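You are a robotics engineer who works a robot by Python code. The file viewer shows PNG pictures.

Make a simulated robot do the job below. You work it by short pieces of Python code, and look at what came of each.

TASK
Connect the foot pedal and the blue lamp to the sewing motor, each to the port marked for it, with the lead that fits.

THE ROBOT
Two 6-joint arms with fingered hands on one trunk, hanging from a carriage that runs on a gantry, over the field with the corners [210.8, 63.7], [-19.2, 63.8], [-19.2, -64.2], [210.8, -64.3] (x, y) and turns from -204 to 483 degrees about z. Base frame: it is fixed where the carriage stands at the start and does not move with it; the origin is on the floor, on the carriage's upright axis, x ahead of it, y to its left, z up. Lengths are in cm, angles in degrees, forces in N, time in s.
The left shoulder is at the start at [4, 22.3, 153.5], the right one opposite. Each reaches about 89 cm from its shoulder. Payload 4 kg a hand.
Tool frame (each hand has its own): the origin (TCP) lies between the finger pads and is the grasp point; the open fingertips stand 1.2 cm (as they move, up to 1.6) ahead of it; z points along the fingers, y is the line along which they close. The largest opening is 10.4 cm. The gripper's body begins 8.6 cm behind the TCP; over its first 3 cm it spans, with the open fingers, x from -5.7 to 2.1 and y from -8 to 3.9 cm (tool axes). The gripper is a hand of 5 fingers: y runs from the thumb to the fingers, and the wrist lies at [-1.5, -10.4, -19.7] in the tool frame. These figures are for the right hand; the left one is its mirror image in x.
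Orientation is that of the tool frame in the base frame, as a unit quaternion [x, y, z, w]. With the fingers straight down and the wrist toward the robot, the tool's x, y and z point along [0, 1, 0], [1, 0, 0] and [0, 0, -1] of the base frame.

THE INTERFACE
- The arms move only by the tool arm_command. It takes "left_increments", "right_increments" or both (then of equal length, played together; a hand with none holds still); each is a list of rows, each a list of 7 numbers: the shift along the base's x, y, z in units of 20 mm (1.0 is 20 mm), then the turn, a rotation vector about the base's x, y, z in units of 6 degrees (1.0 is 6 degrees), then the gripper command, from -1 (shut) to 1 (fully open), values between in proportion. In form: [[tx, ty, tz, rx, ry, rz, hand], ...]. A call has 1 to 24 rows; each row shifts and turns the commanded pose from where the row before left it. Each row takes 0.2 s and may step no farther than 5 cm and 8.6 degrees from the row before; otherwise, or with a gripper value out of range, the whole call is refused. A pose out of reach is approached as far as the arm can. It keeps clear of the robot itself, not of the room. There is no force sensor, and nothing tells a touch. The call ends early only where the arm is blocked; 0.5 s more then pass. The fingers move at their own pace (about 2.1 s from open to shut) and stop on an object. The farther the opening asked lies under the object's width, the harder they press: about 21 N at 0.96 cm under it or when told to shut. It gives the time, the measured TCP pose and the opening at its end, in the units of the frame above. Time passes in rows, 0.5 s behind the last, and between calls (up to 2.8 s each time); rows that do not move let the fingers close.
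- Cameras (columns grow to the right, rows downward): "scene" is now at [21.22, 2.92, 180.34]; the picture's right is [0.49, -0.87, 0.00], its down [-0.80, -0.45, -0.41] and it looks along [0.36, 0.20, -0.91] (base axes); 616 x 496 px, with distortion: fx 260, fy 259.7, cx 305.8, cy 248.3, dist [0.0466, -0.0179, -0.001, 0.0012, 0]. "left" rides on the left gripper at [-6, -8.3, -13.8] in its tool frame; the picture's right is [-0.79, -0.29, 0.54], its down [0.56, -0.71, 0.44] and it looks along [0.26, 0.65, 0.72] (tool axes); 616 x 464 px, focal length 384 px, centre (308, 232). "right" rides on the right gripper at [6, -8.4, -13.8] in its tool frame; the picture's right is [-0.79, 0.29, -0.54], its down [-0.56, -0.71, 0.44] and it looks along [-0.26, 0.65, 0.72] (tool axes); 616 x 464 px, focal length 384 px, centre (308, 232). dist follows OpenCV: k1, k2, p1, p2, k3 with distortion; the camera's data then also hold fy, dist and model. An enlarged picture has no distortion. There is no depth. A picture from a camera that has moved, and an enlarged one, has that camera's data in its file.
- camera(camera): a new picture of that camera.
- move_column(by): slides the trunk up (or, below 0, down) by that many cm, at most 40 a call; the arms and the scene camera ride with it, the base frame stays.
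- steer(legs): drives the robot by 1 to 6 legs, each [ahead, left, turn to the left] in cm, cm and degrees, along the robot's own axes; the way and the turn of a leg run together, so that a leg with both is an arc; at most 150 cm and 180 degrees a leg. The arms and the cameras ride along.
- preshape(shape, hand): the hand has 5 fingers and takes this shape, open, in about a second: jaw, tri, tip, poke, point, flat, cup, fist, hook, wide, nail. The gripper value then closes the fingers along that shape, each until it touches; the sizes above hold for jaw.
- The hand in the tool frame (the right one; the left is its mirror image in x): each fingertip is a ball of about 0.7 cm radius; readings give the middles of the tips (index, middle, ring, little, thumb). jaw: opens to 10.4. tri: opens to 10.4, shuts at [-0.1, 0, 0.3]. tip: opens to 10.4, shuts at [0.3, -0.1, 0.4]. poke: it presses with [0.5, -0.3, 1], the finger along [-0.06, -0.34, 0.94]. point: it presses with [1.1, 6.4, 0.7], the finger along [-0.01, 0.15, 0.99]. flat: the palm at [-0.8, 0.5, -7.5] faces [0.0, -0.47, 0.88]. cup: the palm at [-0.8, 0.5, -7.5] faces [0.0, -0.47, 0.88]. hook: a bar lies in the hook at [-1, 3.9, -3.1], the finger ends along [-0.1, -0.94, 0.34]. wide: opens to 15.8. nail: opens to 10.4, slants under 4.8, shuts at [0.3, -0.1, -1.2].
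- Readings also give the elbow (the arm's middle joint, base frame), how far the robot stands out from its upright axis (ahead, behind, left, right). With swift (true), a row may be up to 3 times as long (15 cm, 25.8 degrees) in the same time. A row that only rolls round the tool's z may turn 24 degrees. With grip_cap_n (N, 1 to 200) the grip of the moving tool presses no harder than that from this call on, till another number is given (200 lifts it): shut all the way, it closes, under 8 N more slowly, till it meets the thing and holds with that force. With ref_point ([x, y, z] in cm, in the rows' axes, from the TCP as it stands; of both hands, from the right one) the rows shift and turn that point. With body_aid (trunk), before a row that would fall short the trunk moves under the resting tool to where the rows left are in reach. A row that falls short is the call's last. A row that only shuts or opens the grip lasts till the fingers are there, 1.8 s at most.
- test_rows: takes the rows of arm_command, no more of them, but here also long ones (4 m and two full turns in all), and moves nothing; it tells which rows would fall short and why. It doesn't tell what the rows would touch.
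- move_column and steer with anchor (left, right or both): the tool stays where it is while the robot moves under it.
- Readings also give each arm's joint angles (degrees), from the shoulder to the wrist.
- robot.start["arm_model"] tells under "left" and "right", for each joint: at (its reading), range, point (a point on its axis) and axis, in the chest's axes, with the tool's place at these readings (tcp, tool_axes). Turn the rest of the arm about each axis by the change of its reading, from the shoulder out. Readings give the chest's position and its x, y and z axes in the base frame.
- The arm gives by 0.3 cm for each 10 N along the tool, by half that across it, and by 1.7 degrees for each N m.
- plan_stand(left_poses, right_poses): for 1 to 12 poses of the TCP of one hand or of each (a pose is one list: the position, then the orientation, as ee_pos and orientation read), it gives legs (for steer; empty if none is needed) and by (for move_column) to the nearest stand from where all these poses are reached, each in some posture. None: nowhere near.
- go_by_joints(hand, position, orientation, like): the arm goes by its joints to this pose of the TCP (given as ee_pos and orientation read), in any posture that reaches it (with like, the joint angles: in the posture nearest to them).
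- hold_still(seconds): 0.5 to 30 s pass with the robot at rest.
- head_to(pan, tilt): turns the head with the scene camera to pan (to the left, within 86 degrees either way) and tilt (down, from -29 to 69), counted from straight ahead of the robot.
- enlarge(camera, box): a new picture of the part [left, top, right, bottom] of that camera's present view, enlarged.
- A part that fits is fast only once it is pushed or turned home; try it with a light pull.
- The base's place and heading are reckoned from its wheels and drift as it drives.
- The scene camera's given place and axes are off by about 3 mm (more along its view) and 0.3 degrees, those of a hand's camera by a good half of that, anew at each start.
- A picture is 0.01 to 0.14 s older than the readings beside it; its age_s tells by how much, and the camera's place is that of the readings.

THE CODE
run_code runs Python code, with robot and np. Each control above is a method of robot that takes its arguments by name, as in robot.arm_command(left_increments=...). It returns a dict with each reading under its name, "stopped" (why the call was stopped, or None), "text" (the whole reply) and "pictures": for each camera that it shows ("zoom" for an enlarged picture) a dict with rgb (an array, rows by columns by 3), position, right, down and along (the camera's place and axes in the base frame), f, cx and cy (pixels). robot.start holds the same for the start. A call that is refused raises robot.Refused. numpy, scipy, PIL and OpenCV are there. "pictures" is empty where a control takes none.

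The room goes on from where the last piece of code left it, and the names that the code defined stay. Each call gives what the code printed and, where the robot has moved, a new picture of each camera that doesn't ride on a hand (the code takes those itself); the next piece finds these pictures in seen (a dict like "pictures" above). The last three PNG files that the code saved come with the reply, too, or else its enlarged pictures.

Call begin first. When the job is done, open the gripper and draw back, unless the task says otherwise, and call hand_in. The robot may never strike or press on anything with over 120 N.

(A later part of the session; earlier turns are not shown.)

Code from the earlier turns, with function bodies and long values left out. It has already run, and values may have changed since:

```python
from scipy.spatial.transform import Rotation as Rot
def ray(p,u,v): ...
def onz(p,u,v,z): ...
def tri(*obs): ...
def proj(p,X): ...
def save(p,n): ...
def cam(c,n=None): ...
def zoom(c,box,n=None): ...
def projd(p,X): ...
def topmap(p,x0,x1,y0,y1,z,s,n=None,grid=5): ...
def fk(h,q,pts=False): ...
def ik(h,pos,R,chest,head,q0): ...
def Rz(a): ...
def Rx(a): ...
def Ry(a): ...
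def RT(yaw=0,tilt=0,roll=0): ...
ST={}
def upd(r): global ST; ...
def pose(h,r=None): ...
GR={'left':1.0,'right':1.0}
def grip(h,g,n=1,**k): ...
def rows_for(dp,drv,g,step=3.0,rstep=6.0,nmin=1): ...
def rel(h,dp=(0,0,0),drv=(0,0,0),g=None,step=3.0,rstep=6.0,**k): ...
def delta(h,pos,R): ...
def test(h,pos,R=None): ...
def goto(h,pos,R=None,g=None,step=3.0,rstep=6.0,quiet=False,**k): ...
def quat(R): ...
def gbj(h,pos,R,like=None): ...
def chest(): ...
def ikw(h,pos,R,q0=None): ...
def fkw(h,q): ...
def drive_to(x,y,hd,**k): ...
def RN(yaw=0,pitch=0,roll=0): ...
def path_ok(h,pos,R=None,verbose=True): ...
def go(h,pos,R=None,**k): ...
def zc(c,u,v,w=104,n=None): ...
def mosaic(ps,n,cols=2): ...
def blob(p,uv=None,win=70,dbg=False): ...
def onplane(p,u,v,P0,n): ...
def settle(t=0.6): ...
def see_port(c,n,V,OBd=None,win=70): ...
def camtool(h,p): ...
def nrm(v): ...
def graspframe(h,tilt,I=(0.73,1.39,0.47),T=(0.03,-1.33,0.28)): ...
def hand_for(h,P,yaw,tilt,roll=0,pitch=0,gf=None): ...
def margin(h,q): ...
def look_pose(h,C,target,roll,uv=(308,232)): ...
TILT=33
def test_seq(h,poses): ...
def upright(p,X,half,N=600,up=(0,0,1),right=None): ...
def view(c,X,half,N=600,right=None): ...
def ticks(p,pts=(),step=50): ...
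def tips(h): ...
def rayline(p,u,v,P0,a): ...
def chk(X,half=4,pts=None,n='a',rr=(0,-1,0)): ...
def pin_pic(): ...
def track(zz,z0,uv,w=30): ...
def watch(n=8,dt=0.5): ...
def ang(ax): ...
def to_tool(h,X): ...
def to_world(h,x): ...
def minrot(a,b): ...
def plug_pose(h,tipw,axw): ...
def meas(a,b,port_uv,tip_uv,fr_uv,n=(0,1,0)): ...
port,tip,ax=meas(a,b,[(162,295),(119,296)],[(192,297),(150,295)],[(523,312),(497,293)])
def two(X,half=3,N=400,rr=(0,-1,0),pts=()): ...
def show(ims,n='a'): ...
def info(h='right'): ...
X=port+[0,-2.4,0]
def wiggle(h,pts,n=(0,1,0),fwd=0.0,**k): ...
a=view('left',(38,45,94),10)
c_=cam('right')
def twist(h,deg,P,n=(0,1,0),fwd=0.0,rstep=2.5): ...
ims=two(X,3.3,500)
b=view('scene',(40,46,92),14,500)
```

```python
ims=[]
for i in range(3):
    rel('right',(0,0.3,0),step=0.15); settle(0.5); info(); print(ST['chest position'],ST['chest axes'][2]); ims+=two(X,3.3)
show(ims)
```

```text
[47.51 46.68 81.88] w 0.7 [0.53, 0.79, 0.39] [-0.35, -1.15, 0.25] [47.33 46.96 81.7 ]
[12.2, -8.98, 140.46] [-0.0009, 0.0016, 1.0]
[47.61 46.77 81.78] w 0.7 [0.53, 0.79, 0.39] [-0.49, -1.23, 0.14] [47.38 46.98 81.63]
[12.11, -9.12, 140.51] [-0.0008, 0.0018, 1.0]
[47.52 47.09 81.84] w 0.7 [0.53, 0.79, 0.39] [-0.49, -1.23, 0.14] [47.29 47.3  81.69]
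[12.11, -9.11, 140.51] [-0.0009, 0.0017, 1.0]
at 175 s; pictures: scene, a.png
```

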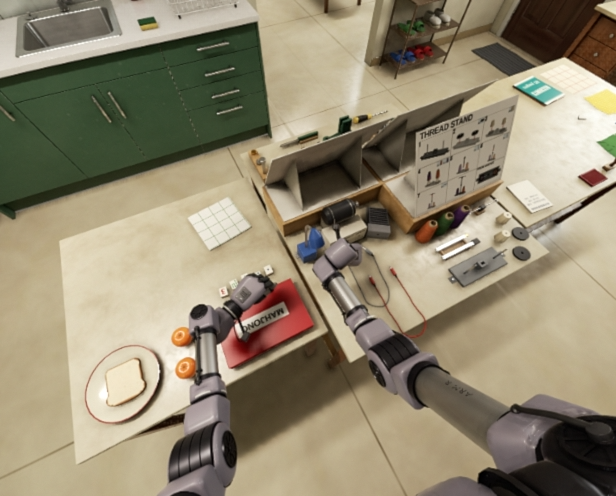

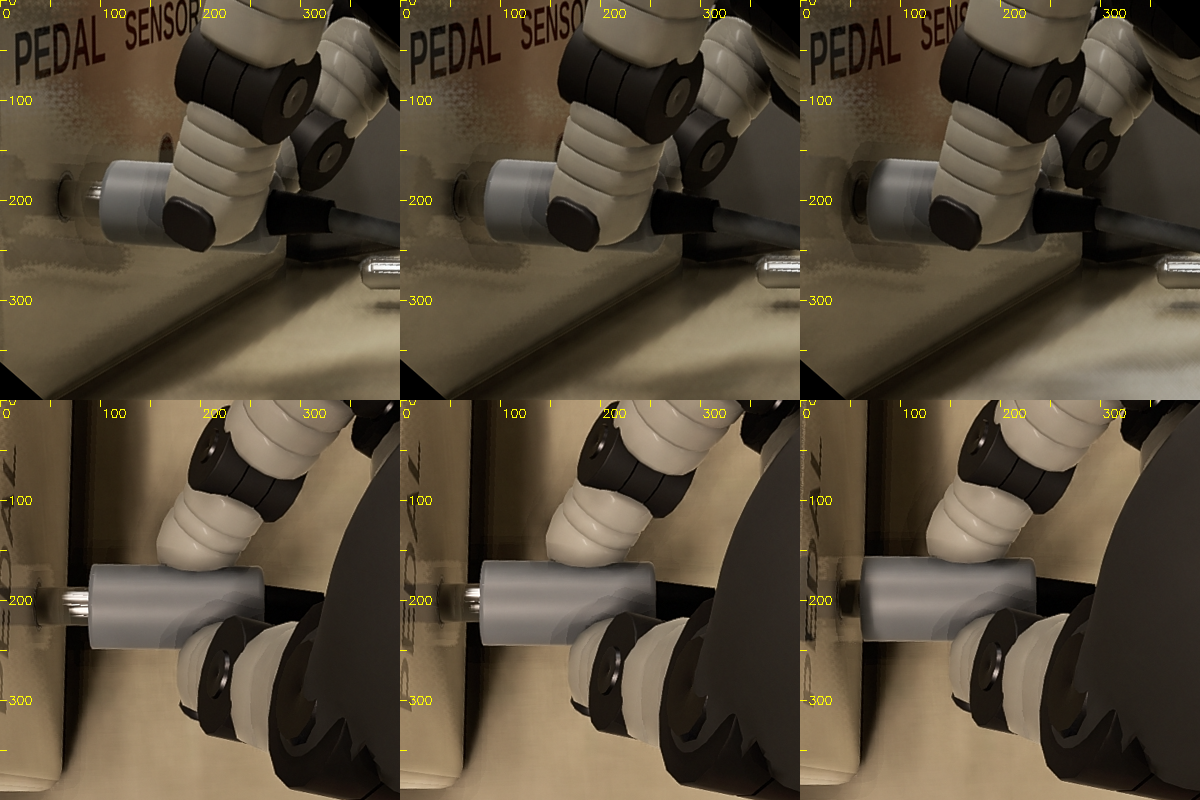

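```python
ims=[]
for i in range(3):
    rel('right',(0,0.25,0),step=0.125); settle(0.5); info(); ims+=two(port+[0,-1.2,0],2.2)
show(ims)
```

```text
[47.42 47.59 81.8 ] w 0.7 [0.53, 0.79, 0.39] [-0.49, -1.23, 0.14] [47.19 47.8  81.65]
[47.57 47.56 81.91] w 0.71 [0.53, 0.79, 0.39] [-0.49, -1.23, 0.14] [47.34 47.77 81.76]
[47.52 47.86 81.91] w 0.76 [0.53, 0.79, 0.39] [-0.57, -1.08, 0.15] [47.34 48.02 81.72]
at 179 s; pictures: scene, a.png
```

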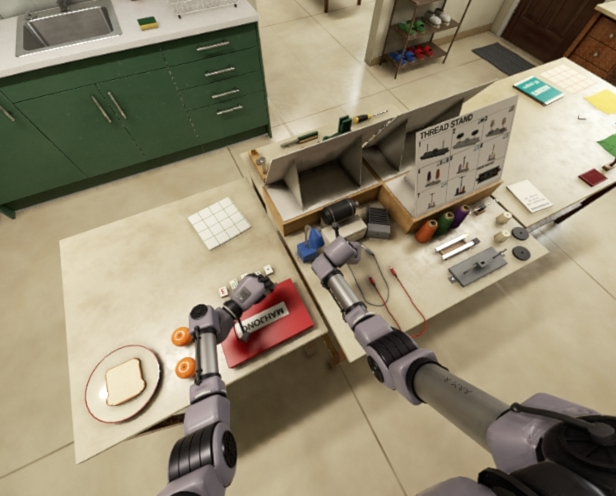

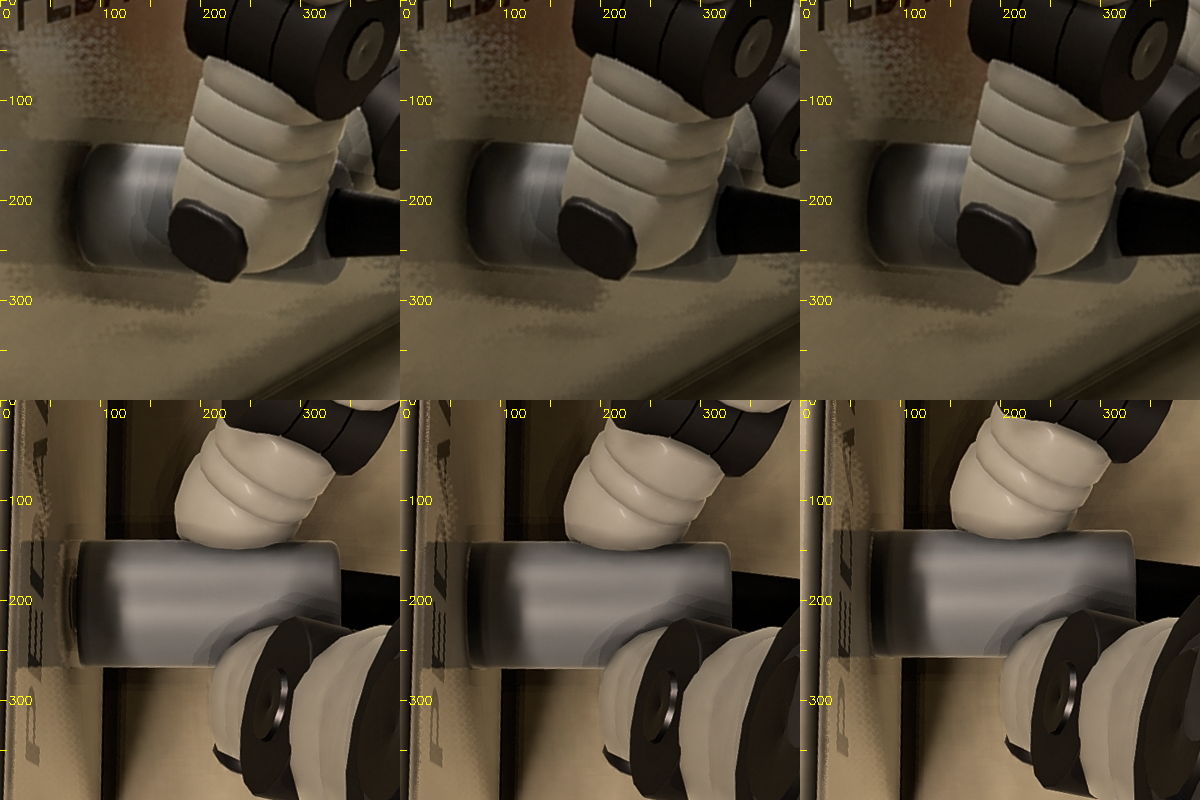

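```python
ims=[]
for d in [-0.5,-0.4,-0.3]:
    rel('right',(0,d,0),step=0.2); settle(0.5); info(); print(ST['chest axes'][2]); ims+=two(port+[0,-1.2,0],2.2)
show(ims)
```

```text
[47.48 47.68 82.03] w 0.75 [0.53, 0.79, 0.39] [-0.5, -1.11, 0.13] [47.3  47.87 81.87]
[-0.0008, 0.0012, 1.0]
[47.4  47.49 81.97] w 0.69 [0.53, 0.79, 0.39] [-0.44, -1.11, 0.24] [47.22 47.73 81.77]
[-0.0008, 0.0005, 1.0]
[47.4  47.46 81.97] w 0.69 [0.53, 0.79, 0.39] [-0.35, -1.2, 0.23] [47.2  47.75 81.81]
[-0.0007, -0.0002, 1.0]
at 183 s; pictures: scene, a.png
```

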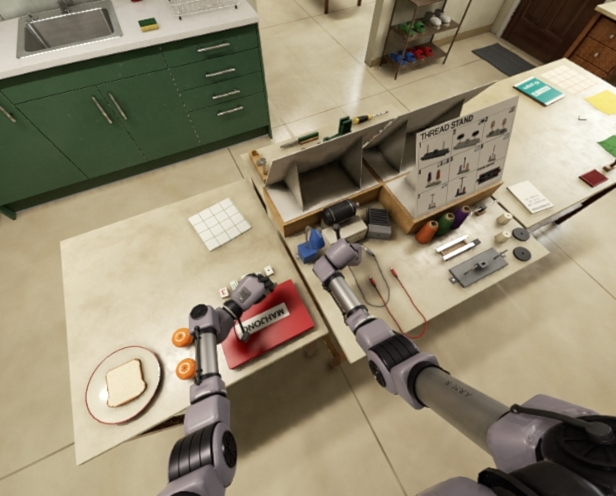

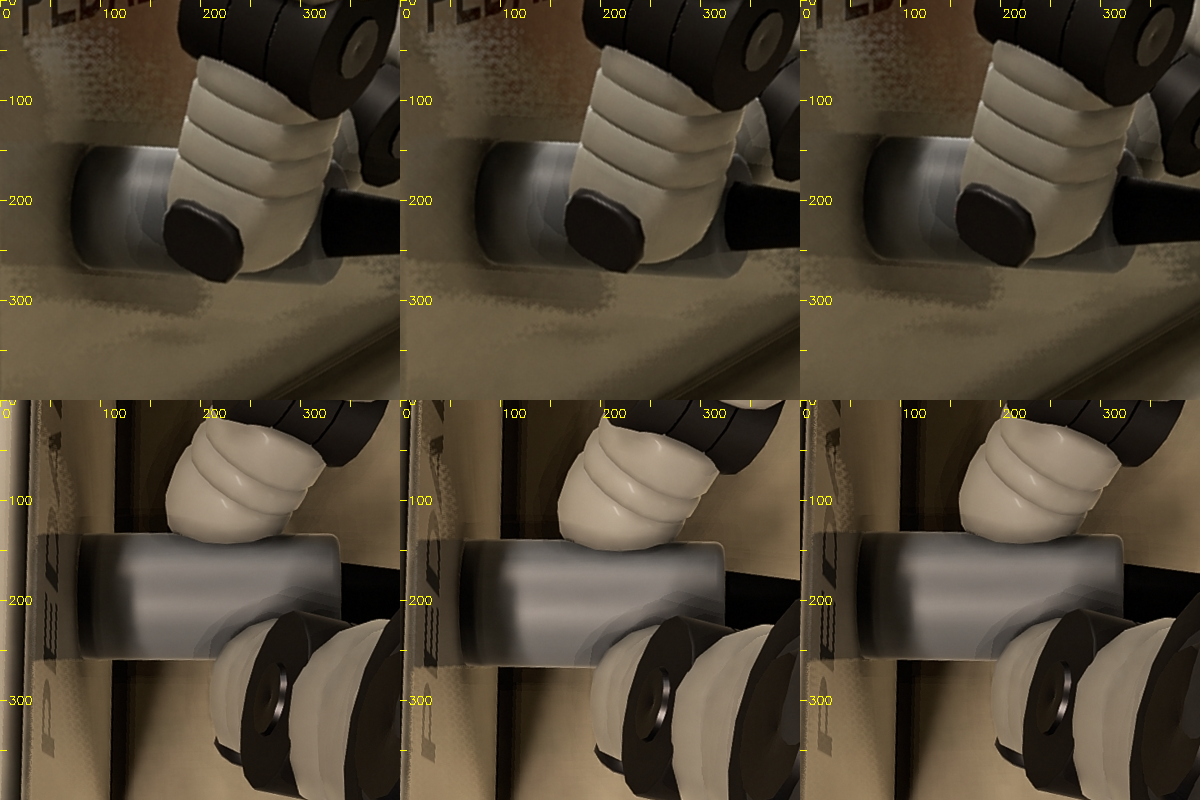

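```python
ims=[]
rel('right',(0,-0.2,0),step=0.2); settle(0.5); info(); print(ST['chest axes'][2]); ims+=two(port+[0,-1.2,0],2.2)
rel('right',(0,1.0,0),step=0.2); settle(0.5); info(); print(ST['chest axes'][2])
rel('right',(0,-0.7,0),step=0.3); grip('right',-0.5,2); settle(0.5); info(); print(ST['chest axes'][2])
rel('right',(0.6,-1.0,3),step=1); rel('right',(2,-4,3),step=2); settle(); info(); ims+=two(port+[0,-1.2,0],2.2)
show(ims)
```

```text
[47.48 47.52 82.09] w 0.69 [0.53, 0.79, 0.39] [-0.35, -1.2, 0.23] [47.28 47.81 81.93]
[-0.0007, -0.0007, 1.0]
[47.53 47.62 81.96] w 0.7 [0.53, 0.79, 0.39] [-0.5, -1.16, 0.09] [47.33 47.8  81.82]
[-0.0008, 0.0012, 1.0]
[47.11 47.63 82.16] w 2.81 [0.66, 1.86, 0.37] [-0.08, -2.22, 0.28] [47.01 48.08 82.07]
[0.0, 0.0, 1.0]
[49.79 42.67 87.95] w 2.81 [0.66, 1.86, 0.37] [-0.08, -2.22, 0.28] [49.69 43.12 87.86]
at 191 s; pictures: scene, a.png
```

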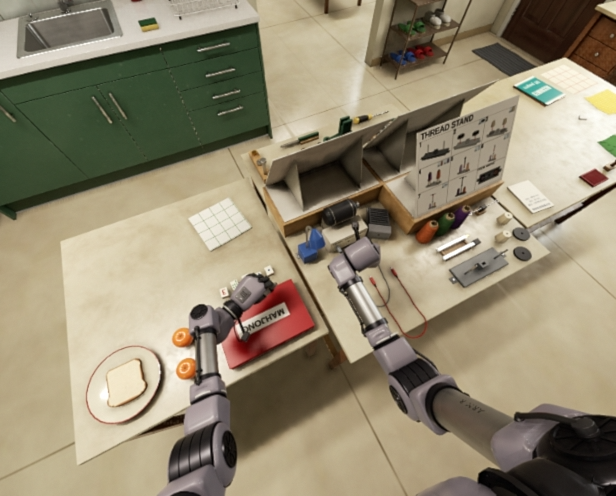

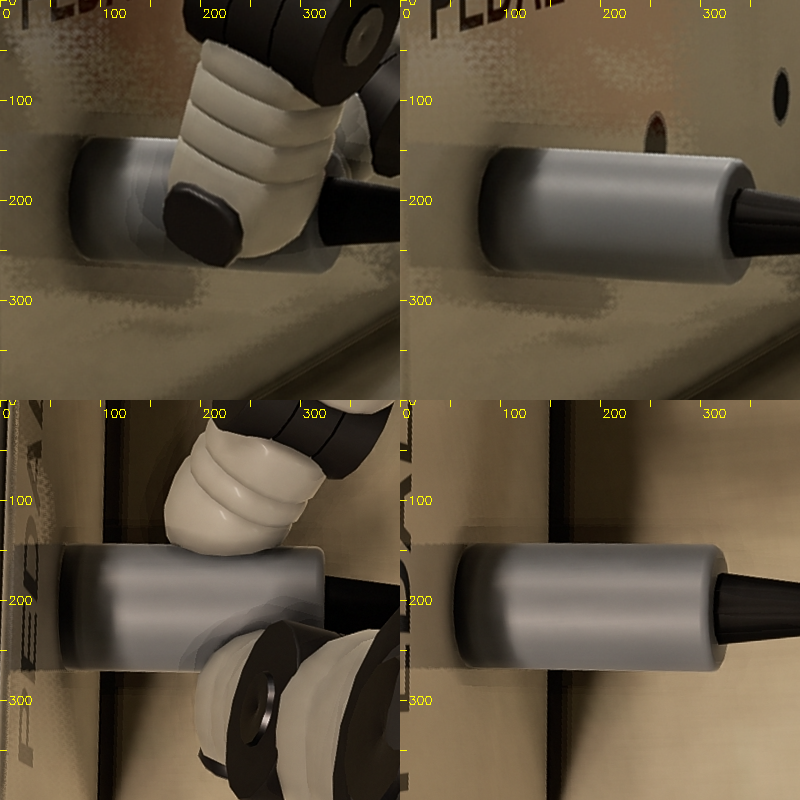

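```python
t,R=hand_for('right',(52.4,39.5,85),8,TILT)
go('right',t,R,step=2); settle(); V=cam('right','b')
topmap(V,40,76,25,62,78.7,24,'m')
a,b=chk(np.array([52.1,42.3,78.8]),4.5,pts=[])
```

```text
right at [52.33 39.   85.42] err [-0.01 -0.02 -0.31] [-0.11 -0.04 -0.31] q [0.0, 2.7, 0.0, 79.8, -39.3, -58.7, 122.3]
at 193 s; pictures: scene, b.png, m.png, a.png
```

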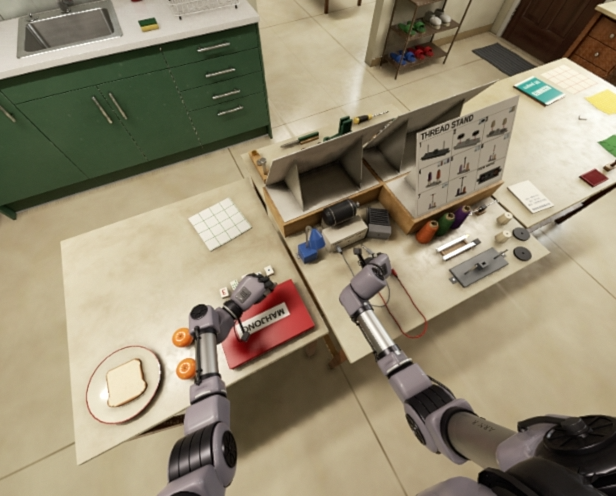

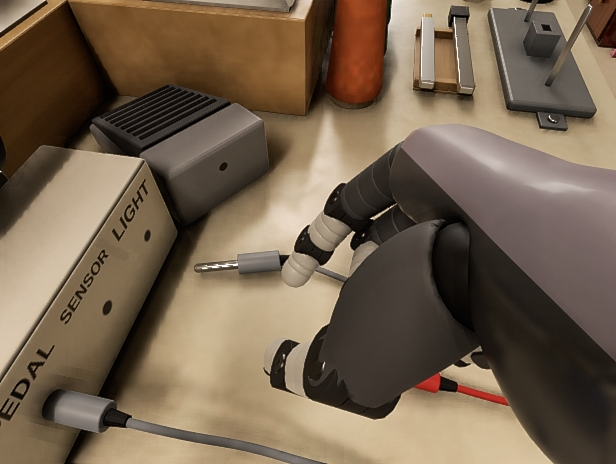

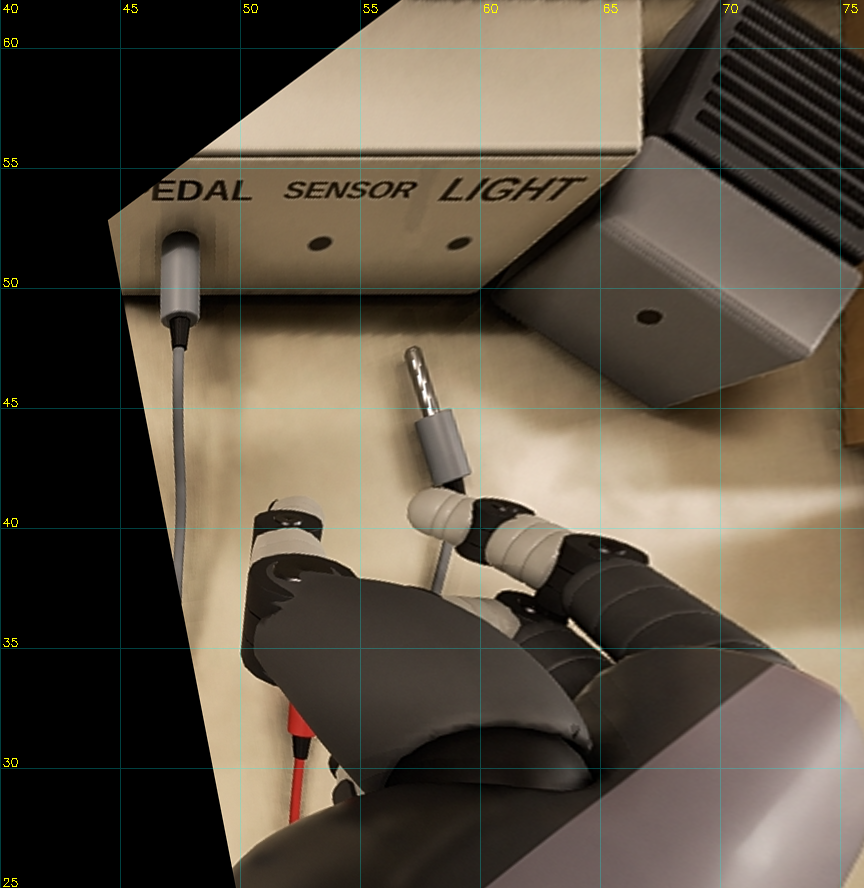

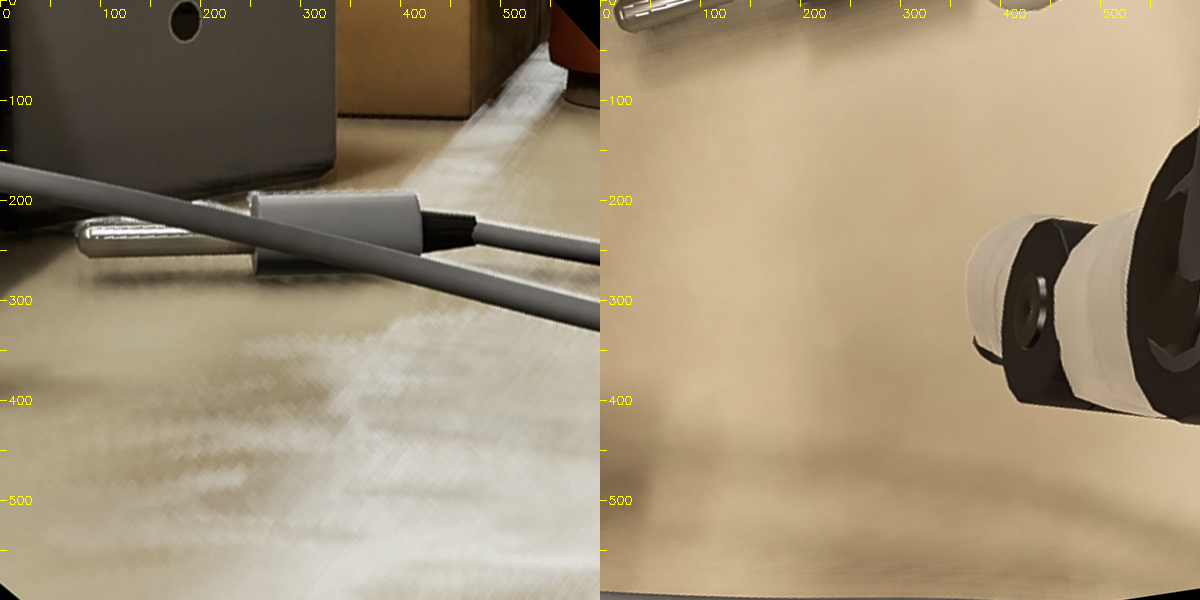

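```python
t,R=hand_for('right',(58.7,42.2,82.5),15,TILT)
go('right',t,R,step=2); settle()
a,b=chk(np.array([58,44.6,78.8]),4.5,pts=[])
```

```text
right at [58.78 41.66 82.7 ] err [-0.09  0.02 -0.09] [ 0.1  -0.02  0.08] q [5.1, 11.3, 0.0, 67.3, -30.6, -46.7, 118.3]
at 195 s; pictures: scene, a.png
```

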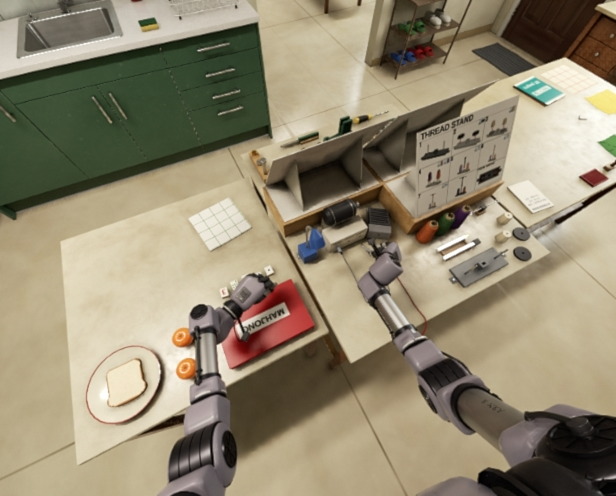

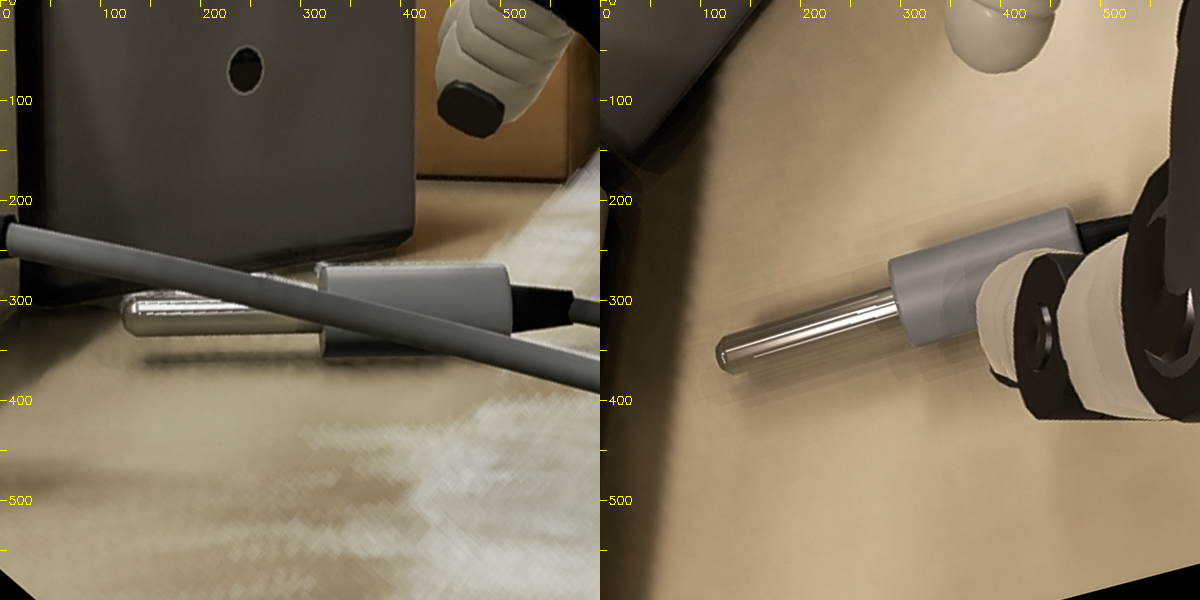

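```python
tip,e1=tri((b,116,357),(a,121,315)); fr,e2=tri((b,303,302),(a,323,311)); ax=nrm(tip-fr); yaw=ang(ax)[0]; print(tip,e1,fr,ang(ax))
q=ST['right_joint angles']
for roll in [0,15,25]:
    t,R=hand_for('right',(61.6,43.3,81.8),-32.5,TILT,roll); print(roll,*ikw('right',t,R,q),test('right',t,R)[:150])
def pick(P,yaw,g,tilt=None,zt=78.8,h='right'):
    t,R=hand_for(h,np.array(P)+[0,0,1.6],yaw,tilt or TILT); go(h,t,R,step=1)
    M=tips(h)[[0,4]].mean(0); rel(h,np.r_[(P-M)[:2],zt-M[2]],step=0.5); print(tips(h)[[0,4]],pose(h)[0],ST['chest axes'][2])
    grip(h,g,3); info(h)
P=fr-ax*1.75; P[2]=78.8
pick(P,yaw,-0.88,zt=78.7)
rel('right',(0,0,1.0),step=0.4); settle(2); info()
a,b=chk(P+ax*1.3+[0,0,0.7],4)
```

```text
[57.13 47.31 78.68] [0.17 0.17] [58.03 44.42 78.67] (np.float64(17.2615200486863), np.float64(0.20052546960510378))
0 [ 31.07   5.55   0.    28.03 -42.75 -69.15 164.12] 5.669945930961225e-14 every row is in reach
right fingertips at the last pose, as now bent (base frame): [[62.9, 42.2, 81.8], [58.4, 40.7, 85.4], [56.9, 39.7, 85.2], [55.5,
15 [ 23.15   9.2    0.    47.63 -24.07 -69.18 155.03] 2.2915813938644712e-12 every row is in reach
right fingertips at the last pose, as now bent (base frame): [[62.9, 42.2, 81.3], [59.3, 40.2, 85.6], [57.7, 39.2, 85.6], [56.2,
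25 [ 19.53  12.43   0.    55.74 -11.14 -68.25 151.69] 4.887665490041206e-14 every row is in reach
right fingertips at the last pose, as now bent (base frame): [[62.7, 42.3, 81.0], [59.8, 39.9, 85.5], [58.3, 38.9, 85.7], [56.8,
right at [58.39 42.28 80.67] err [ 0.16 -0.06 -0.16] [ 0.05  0.14 -0.23] q [7.1, 11.0, 0.0, 60.3, -32.6, -40.8, 119.3]
[[60.71 43.21 79.03]
 [56.68 42.47 79.18]] [58.9  42.35 79.14] [-0.0005, 0.0, 1.0]
[58.73 42.55 78.93] w 1.14 [0.55, 0.68, 0.31] [0.13, -1.48, 0.29] [58.3  42.97 78.9 ]
[58.77 42.24 79.66] w 0.75 [0.68, 0.88, 0.34] [0.21, -1.47, 0.39] [58.44 42.79 79.62]
at 201 s; pictures: scene, a.png
```

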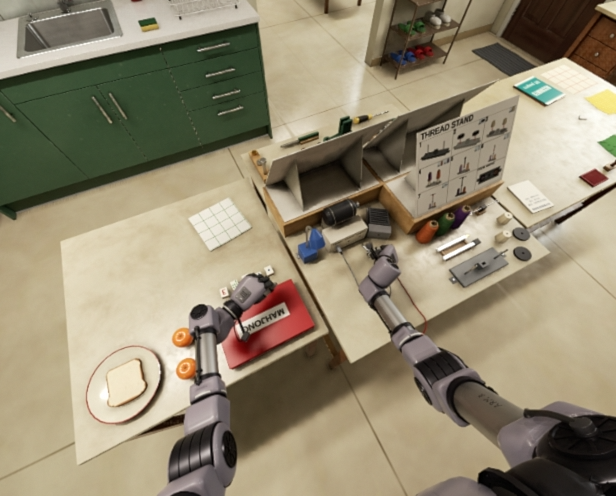

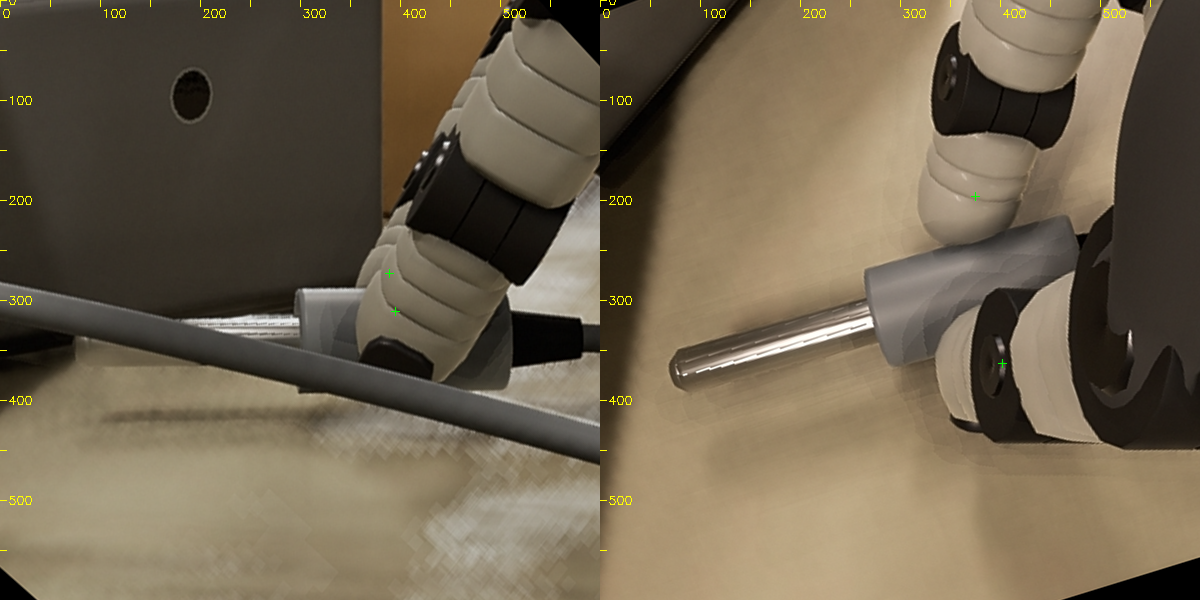

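```python
tip,e1=tri((b,70,369),(a,76,342)); fr,e2=tri((b,280,316),(a,299,341)); print(tip,fr,ang(nrm(tip-fr)),tips('right')[[0,4]].mean(0))
rel('right',(0,0,0.8),step=0.4)
z0=pin_pic(); uv=(130,280); watch(8)
X=P+ax*1.3+[0,0,1.5]; a,b=chk(X,4)
```

```text
[57.3  47.08 79.07] [58.14 44.19 78.99] (np.float64(16.2826920009017), np.float64(1.4893744709095398)) [58.44 42.79 79.62]
[((0, 0, 0.96), 0.75, 0.21), ((0, 0, 0.96), 0.75, 0.21), ((0, 0, 0.96), 0.75, 0.21), ((0, 0, 0.96), 0.75, 0.21), ((0, 6, 0.91), 0.75, 0.09), ((0, 9, 0.89), 0.75, 0.09), ((0, 9, 0.89), 0.75, 0.09), ((0, 9, 0.89), 0.75, 0.09)]
at 206 s; pictures: scene, a.png
```

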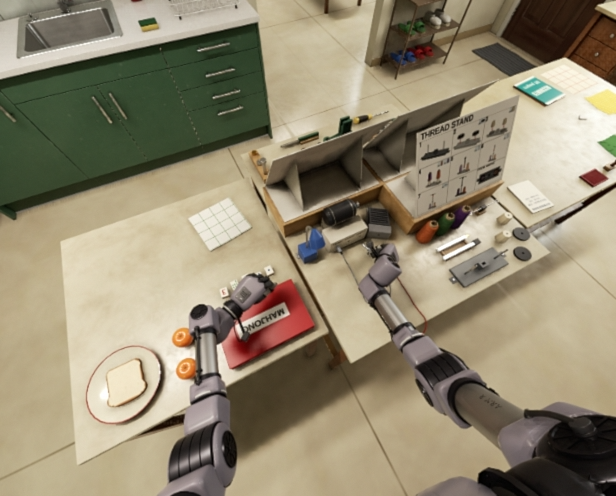

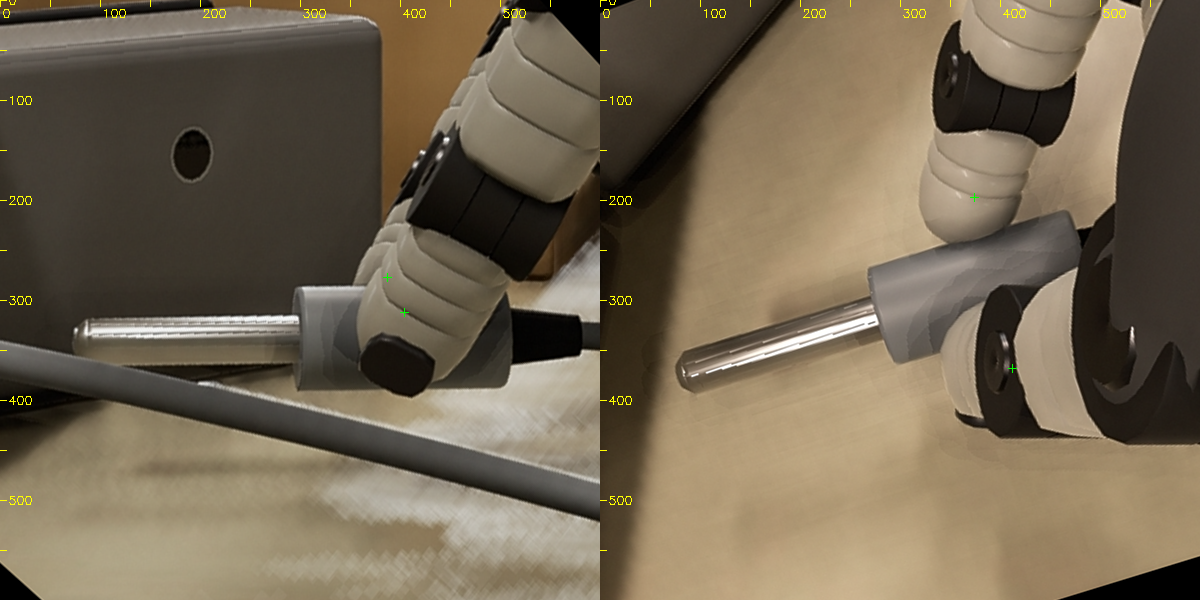

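```python
tip,e1=tri((b,77,372),(a,74,342)); fr,e2=tri((b,285,314),(a,298,339)); ax=nrm(tip-fr); print(tip,fr,ang(ax))
HOLD=dict(tip=to_tool('right',tip),ax=pose('right')[1].T@ax)
NP=np.array([np.sin(np.radians(32.8)),np.cos(np.radians(32.8)),0]); pport=np.array([64.1,47.0,81.55])
def plug_pose(h,tipw,axw,roll=0):
    t,R=pose(h); R2=Rot.from_rotvec(nrm(axw)*np.radians(roll)).as_matrix()@minrot(R@HOLD['ax'],nrm(axw))@R; return np.array(tipw)-R2@HOLD['tip'],R2
rel('right',(0.5,-2,1.7),step=0.8)
go('right',*plug_pose('right',pport-2.2*NP,NP,15),step=1,rstep=3); settle(1.5); info()
V=cam('right'); topmap(V,55,75,38,58,78.2,35,'m')
a,b=chk(pport-2.6*NP,4,pts=[],rr=-NP)
```

```text
[57.26 47.04 79.85] [58.16 44.17 79.81] (np.float64(17.408367993224864), np.float64(0.8741160245136638))
right at [60.5  40.9  82.12] err [-0.15 -0.05  0.04] [-0.12 -0.11  0.1 ] q [18.3, 9.2, 0.0, 56.0, -22.3, -73.0, 153.6]
[60.52 40.89 82.12] w 0.75 [0.68, 0.88, 0.34] [0.09, -1.54, 0.29] [60.65 41.47 82.14]
at 213 s; pictures: scene, m.png, a.png
```

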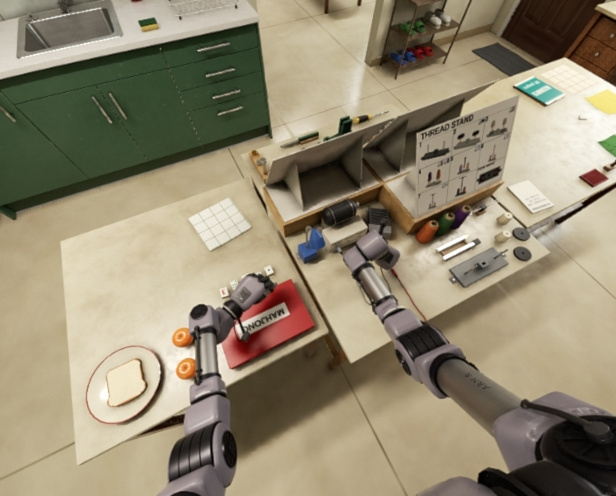

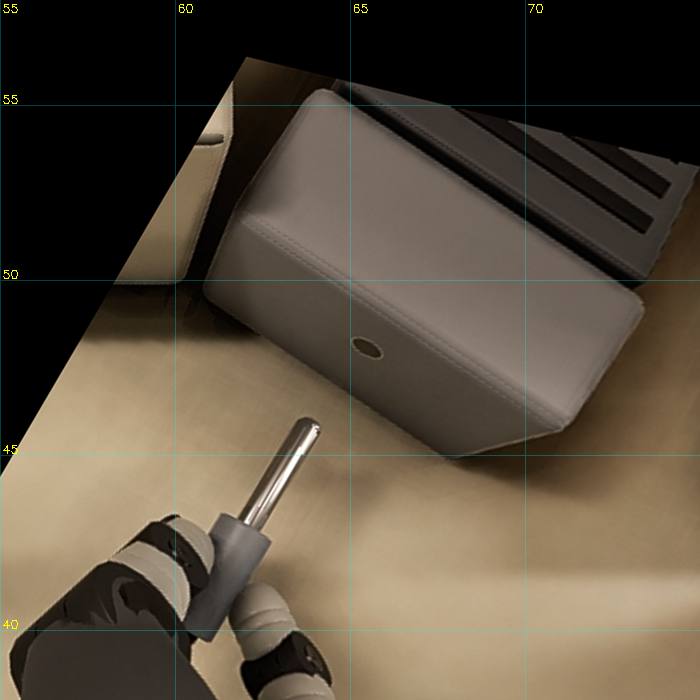

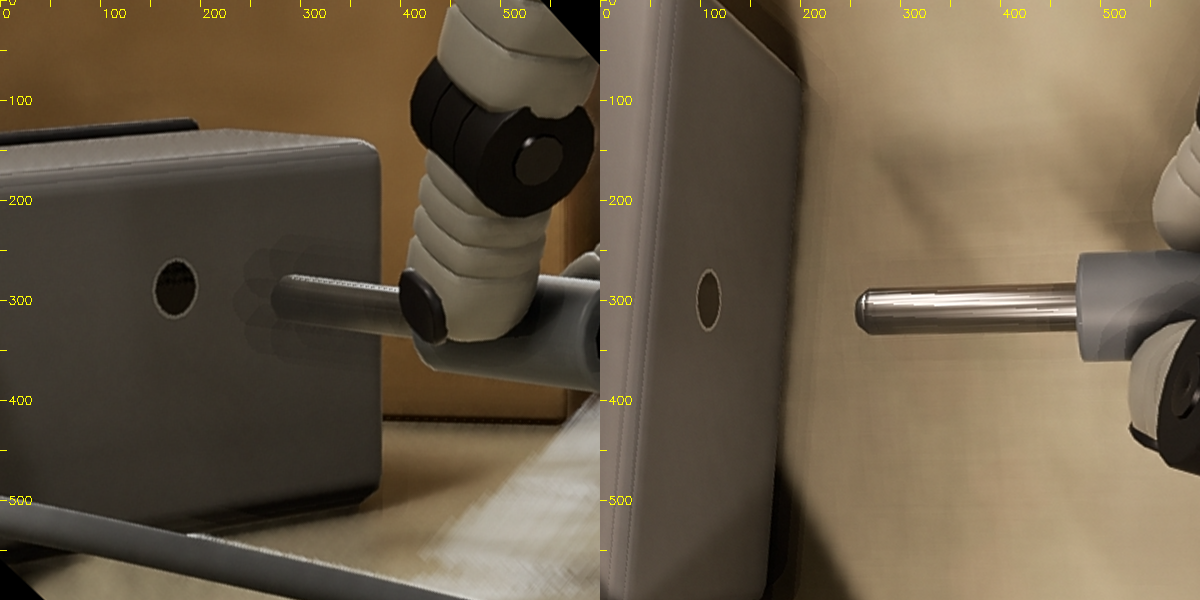

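```python
NP=np.array([np.sin(np.radians(33.5)),np.cos(np.radians(33.5)),0])
pport,tip,ax=meas(a,b,[(175,288),(108,300)],[(281,299),(258,312)],[(447,319),(483,307)],NP)
HOLD=dict(tip=to_tool('right',tip),ax=pose('right')[1].T@ax)
go('right',*plug_pose('right',pport-0.5*NP,NP),step=0.4,rstep=1); settle(1.0); info()
a,b=chk(pport-1.6*NP,2.6,pts=[],rr=-NP)
```

```text
port [64.22 47.01 81.51] tip [62.89 45.25 81.55] res 0.13 0.14 0.11 len 3.0 | to go: right 0.138 ahead 2.204 up -0.040 yaw,pitch [-31.7   0.5]
right at [61.37 42.35 82.09] err [ 0.07 -0.03  0.03] [-0.21  0.01 -0.44] q [22.9, 9.6, 0.0, 48.9, -22.4, -71.4, 155.2]
[61.36 42.35 82.1 ] w 0.75 [0.68, 0.88, 0.34] [0.09, -1.54, 0.29] [61.51 42.93 82.12]
at 215 s; pictures: scene, a.png
```

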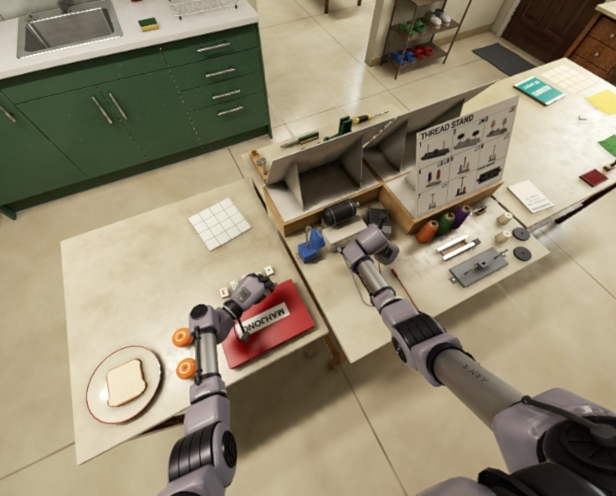

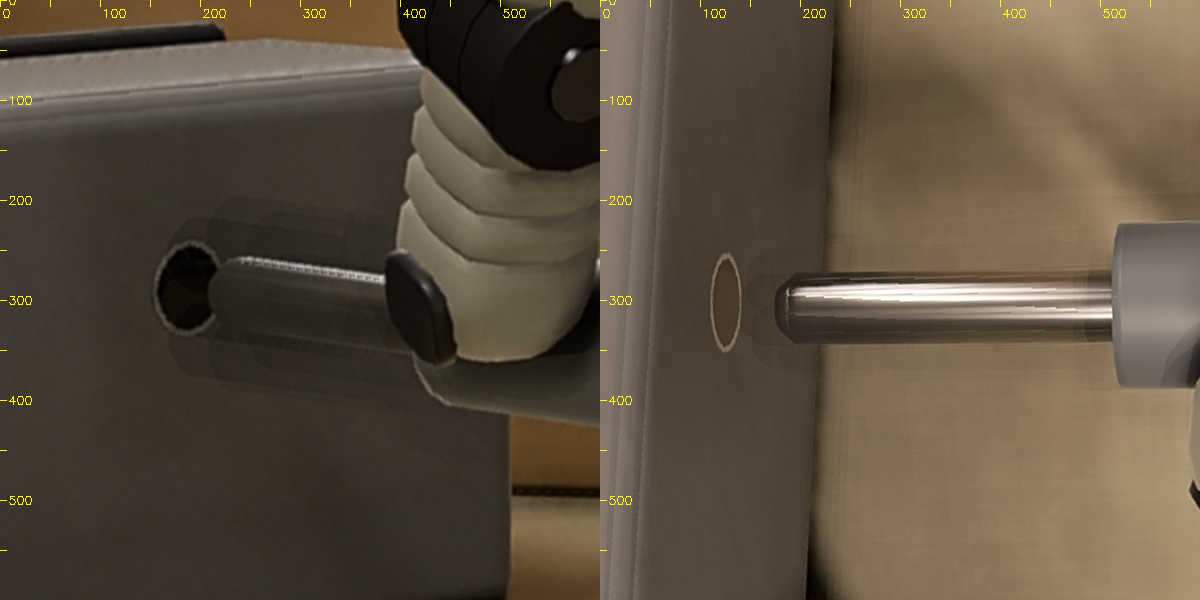

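```python
pport,tip,ax=meas(a,b,[(188,288),(126,303)],[(224,293),(179,309)],[(475,325),(522,305)],NP)
d=pport-tip; lat=d-(d@NP)*NP
refL=view('left',pport+[2,-1.3,0],5,400)
p_pre=pose('right')[0]
rel('right',lat+NP*0.2,step=0.2); settle(0.5)
ims=two(pport-1.8*NP,3,rr=-NP)
rel('right',NP*0.8,step=0.2); settle(0.5); info(); ims+=two(pport-1.8*NP,3,rr=-NP)
rel('right',NP*0.5,step=0.2); settle(0.5); info(); ims+=two(pport-1.8*NP,3,rr=-NP)
show(ims)
```

```text
port [64.21 46.95 81.48] tip [63.89 46.56 81.49] res 0.07 0.08 0.08 len 3.02 | to go: right 0.048 ahead 0.498 up -0.002 yaw,pitch [-32.7   0.5]
[61.77 43.03 82.07] w 0.75 [0.68, 0.88, 0.34] [0.09, -1.54, 0.29] [61.92 43.61 82.09]
[62.24 43.47 82.13] w 0.75 [0.68, 0.88, 0.34] [0.09, -1.54, 0.29] [62.39 44.05 82.15]
at 220 s; pictures: scene, a.png
```

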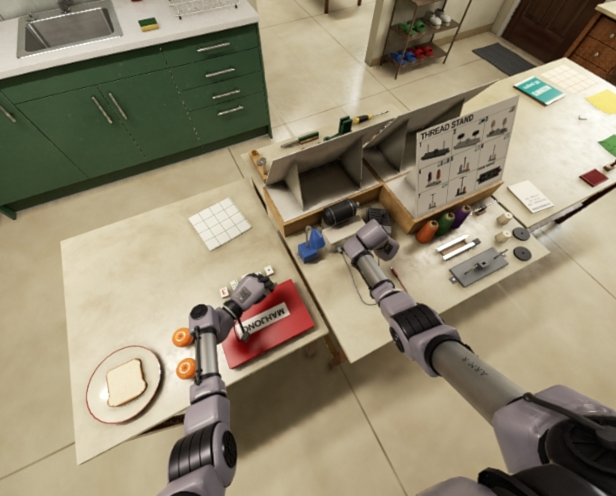

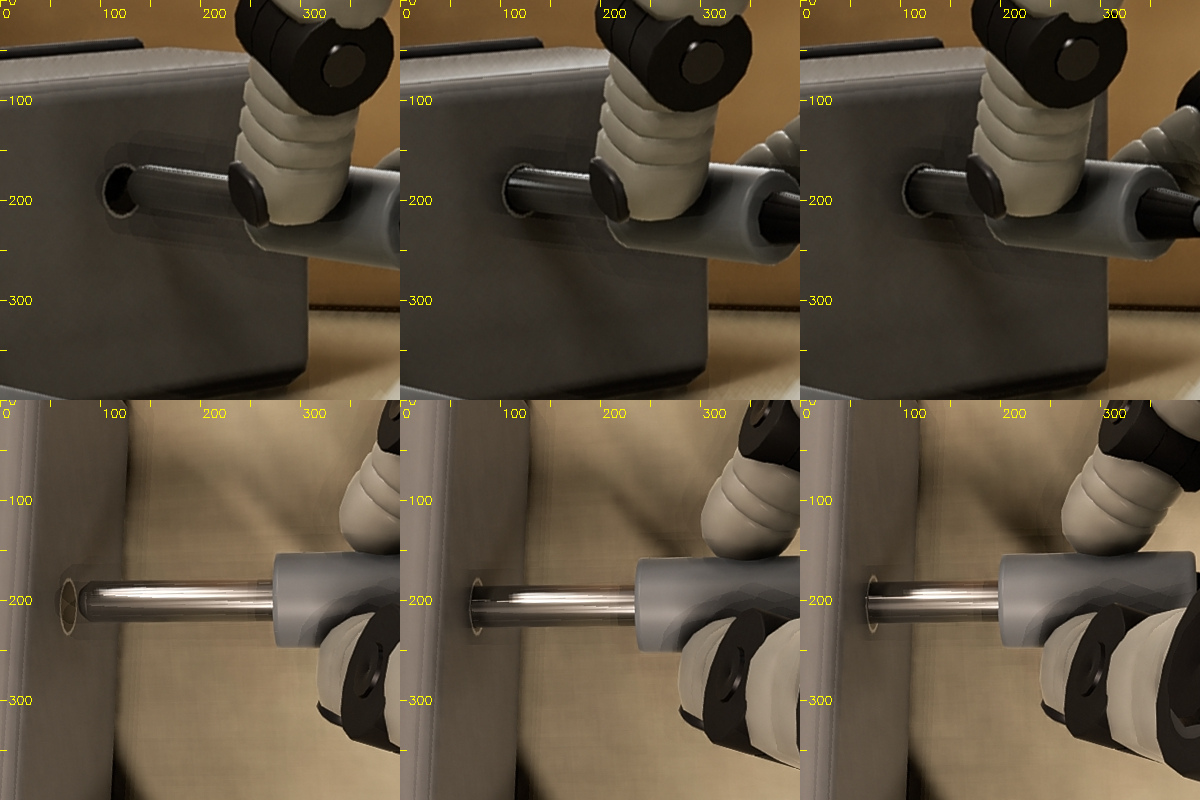

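```python
ims=[]
for i in range(2):
    rel('right',NP*0.3,step=0.15); settle(0.5); info(); print(ST['chest axes'][2]); ims+=two(pport-1.8*NP,3,rr=-NP)
show(ims)
```

```text
[62.27 43.79 82.06] w 0.67 [0.59, 0.77, 0.36] [-0.08, -1.37, 0.27] [62.34 44.29 82.01]
[0.0, 0.0, 1.0]
[62.37 43.97 82.13] w 0.82 [0.58, 0.73, 0.46] [0.09, -1.23, 0.32] [62.55 44.51 82.03]
[0.0002, 0.0003, 1.0]
at 223 s; pictures: scene, a.png
```

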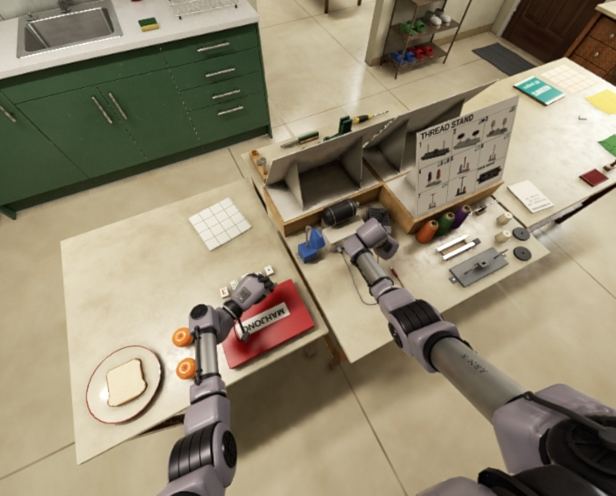

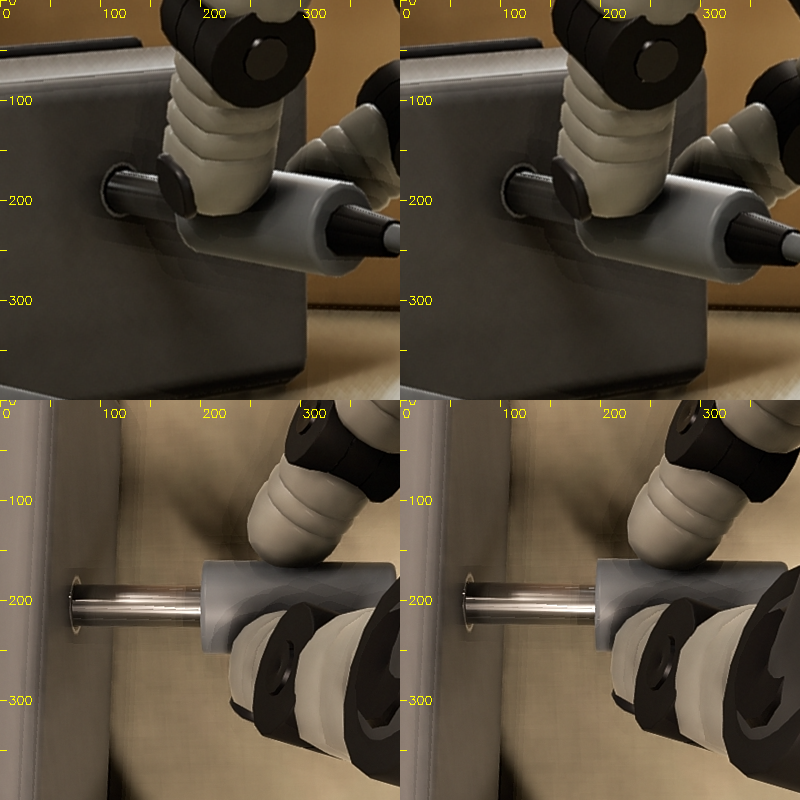

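```python
grip('right',-0.5,2); settle(); info()
rel('right',-NP*1.0,step=0.5); settle(); info()
T=tips('right')
a,b=chk(pport-2.6*NP,3.5,rr=-NP)
```

```text
[62.45 44.07 82.02] w 2.49 [0.66, 1.86, 0.47] [-0.01, -2.07, 0.31] [62.71 44.5  81.87]
[61.86 43.22 82.03] w 2.49 [0.66, 1.86, 0.47] [-0.01, -2.07, 0.31] [62.12 43.65 81.88]
at 226 s; pictures: scene, a.png
```

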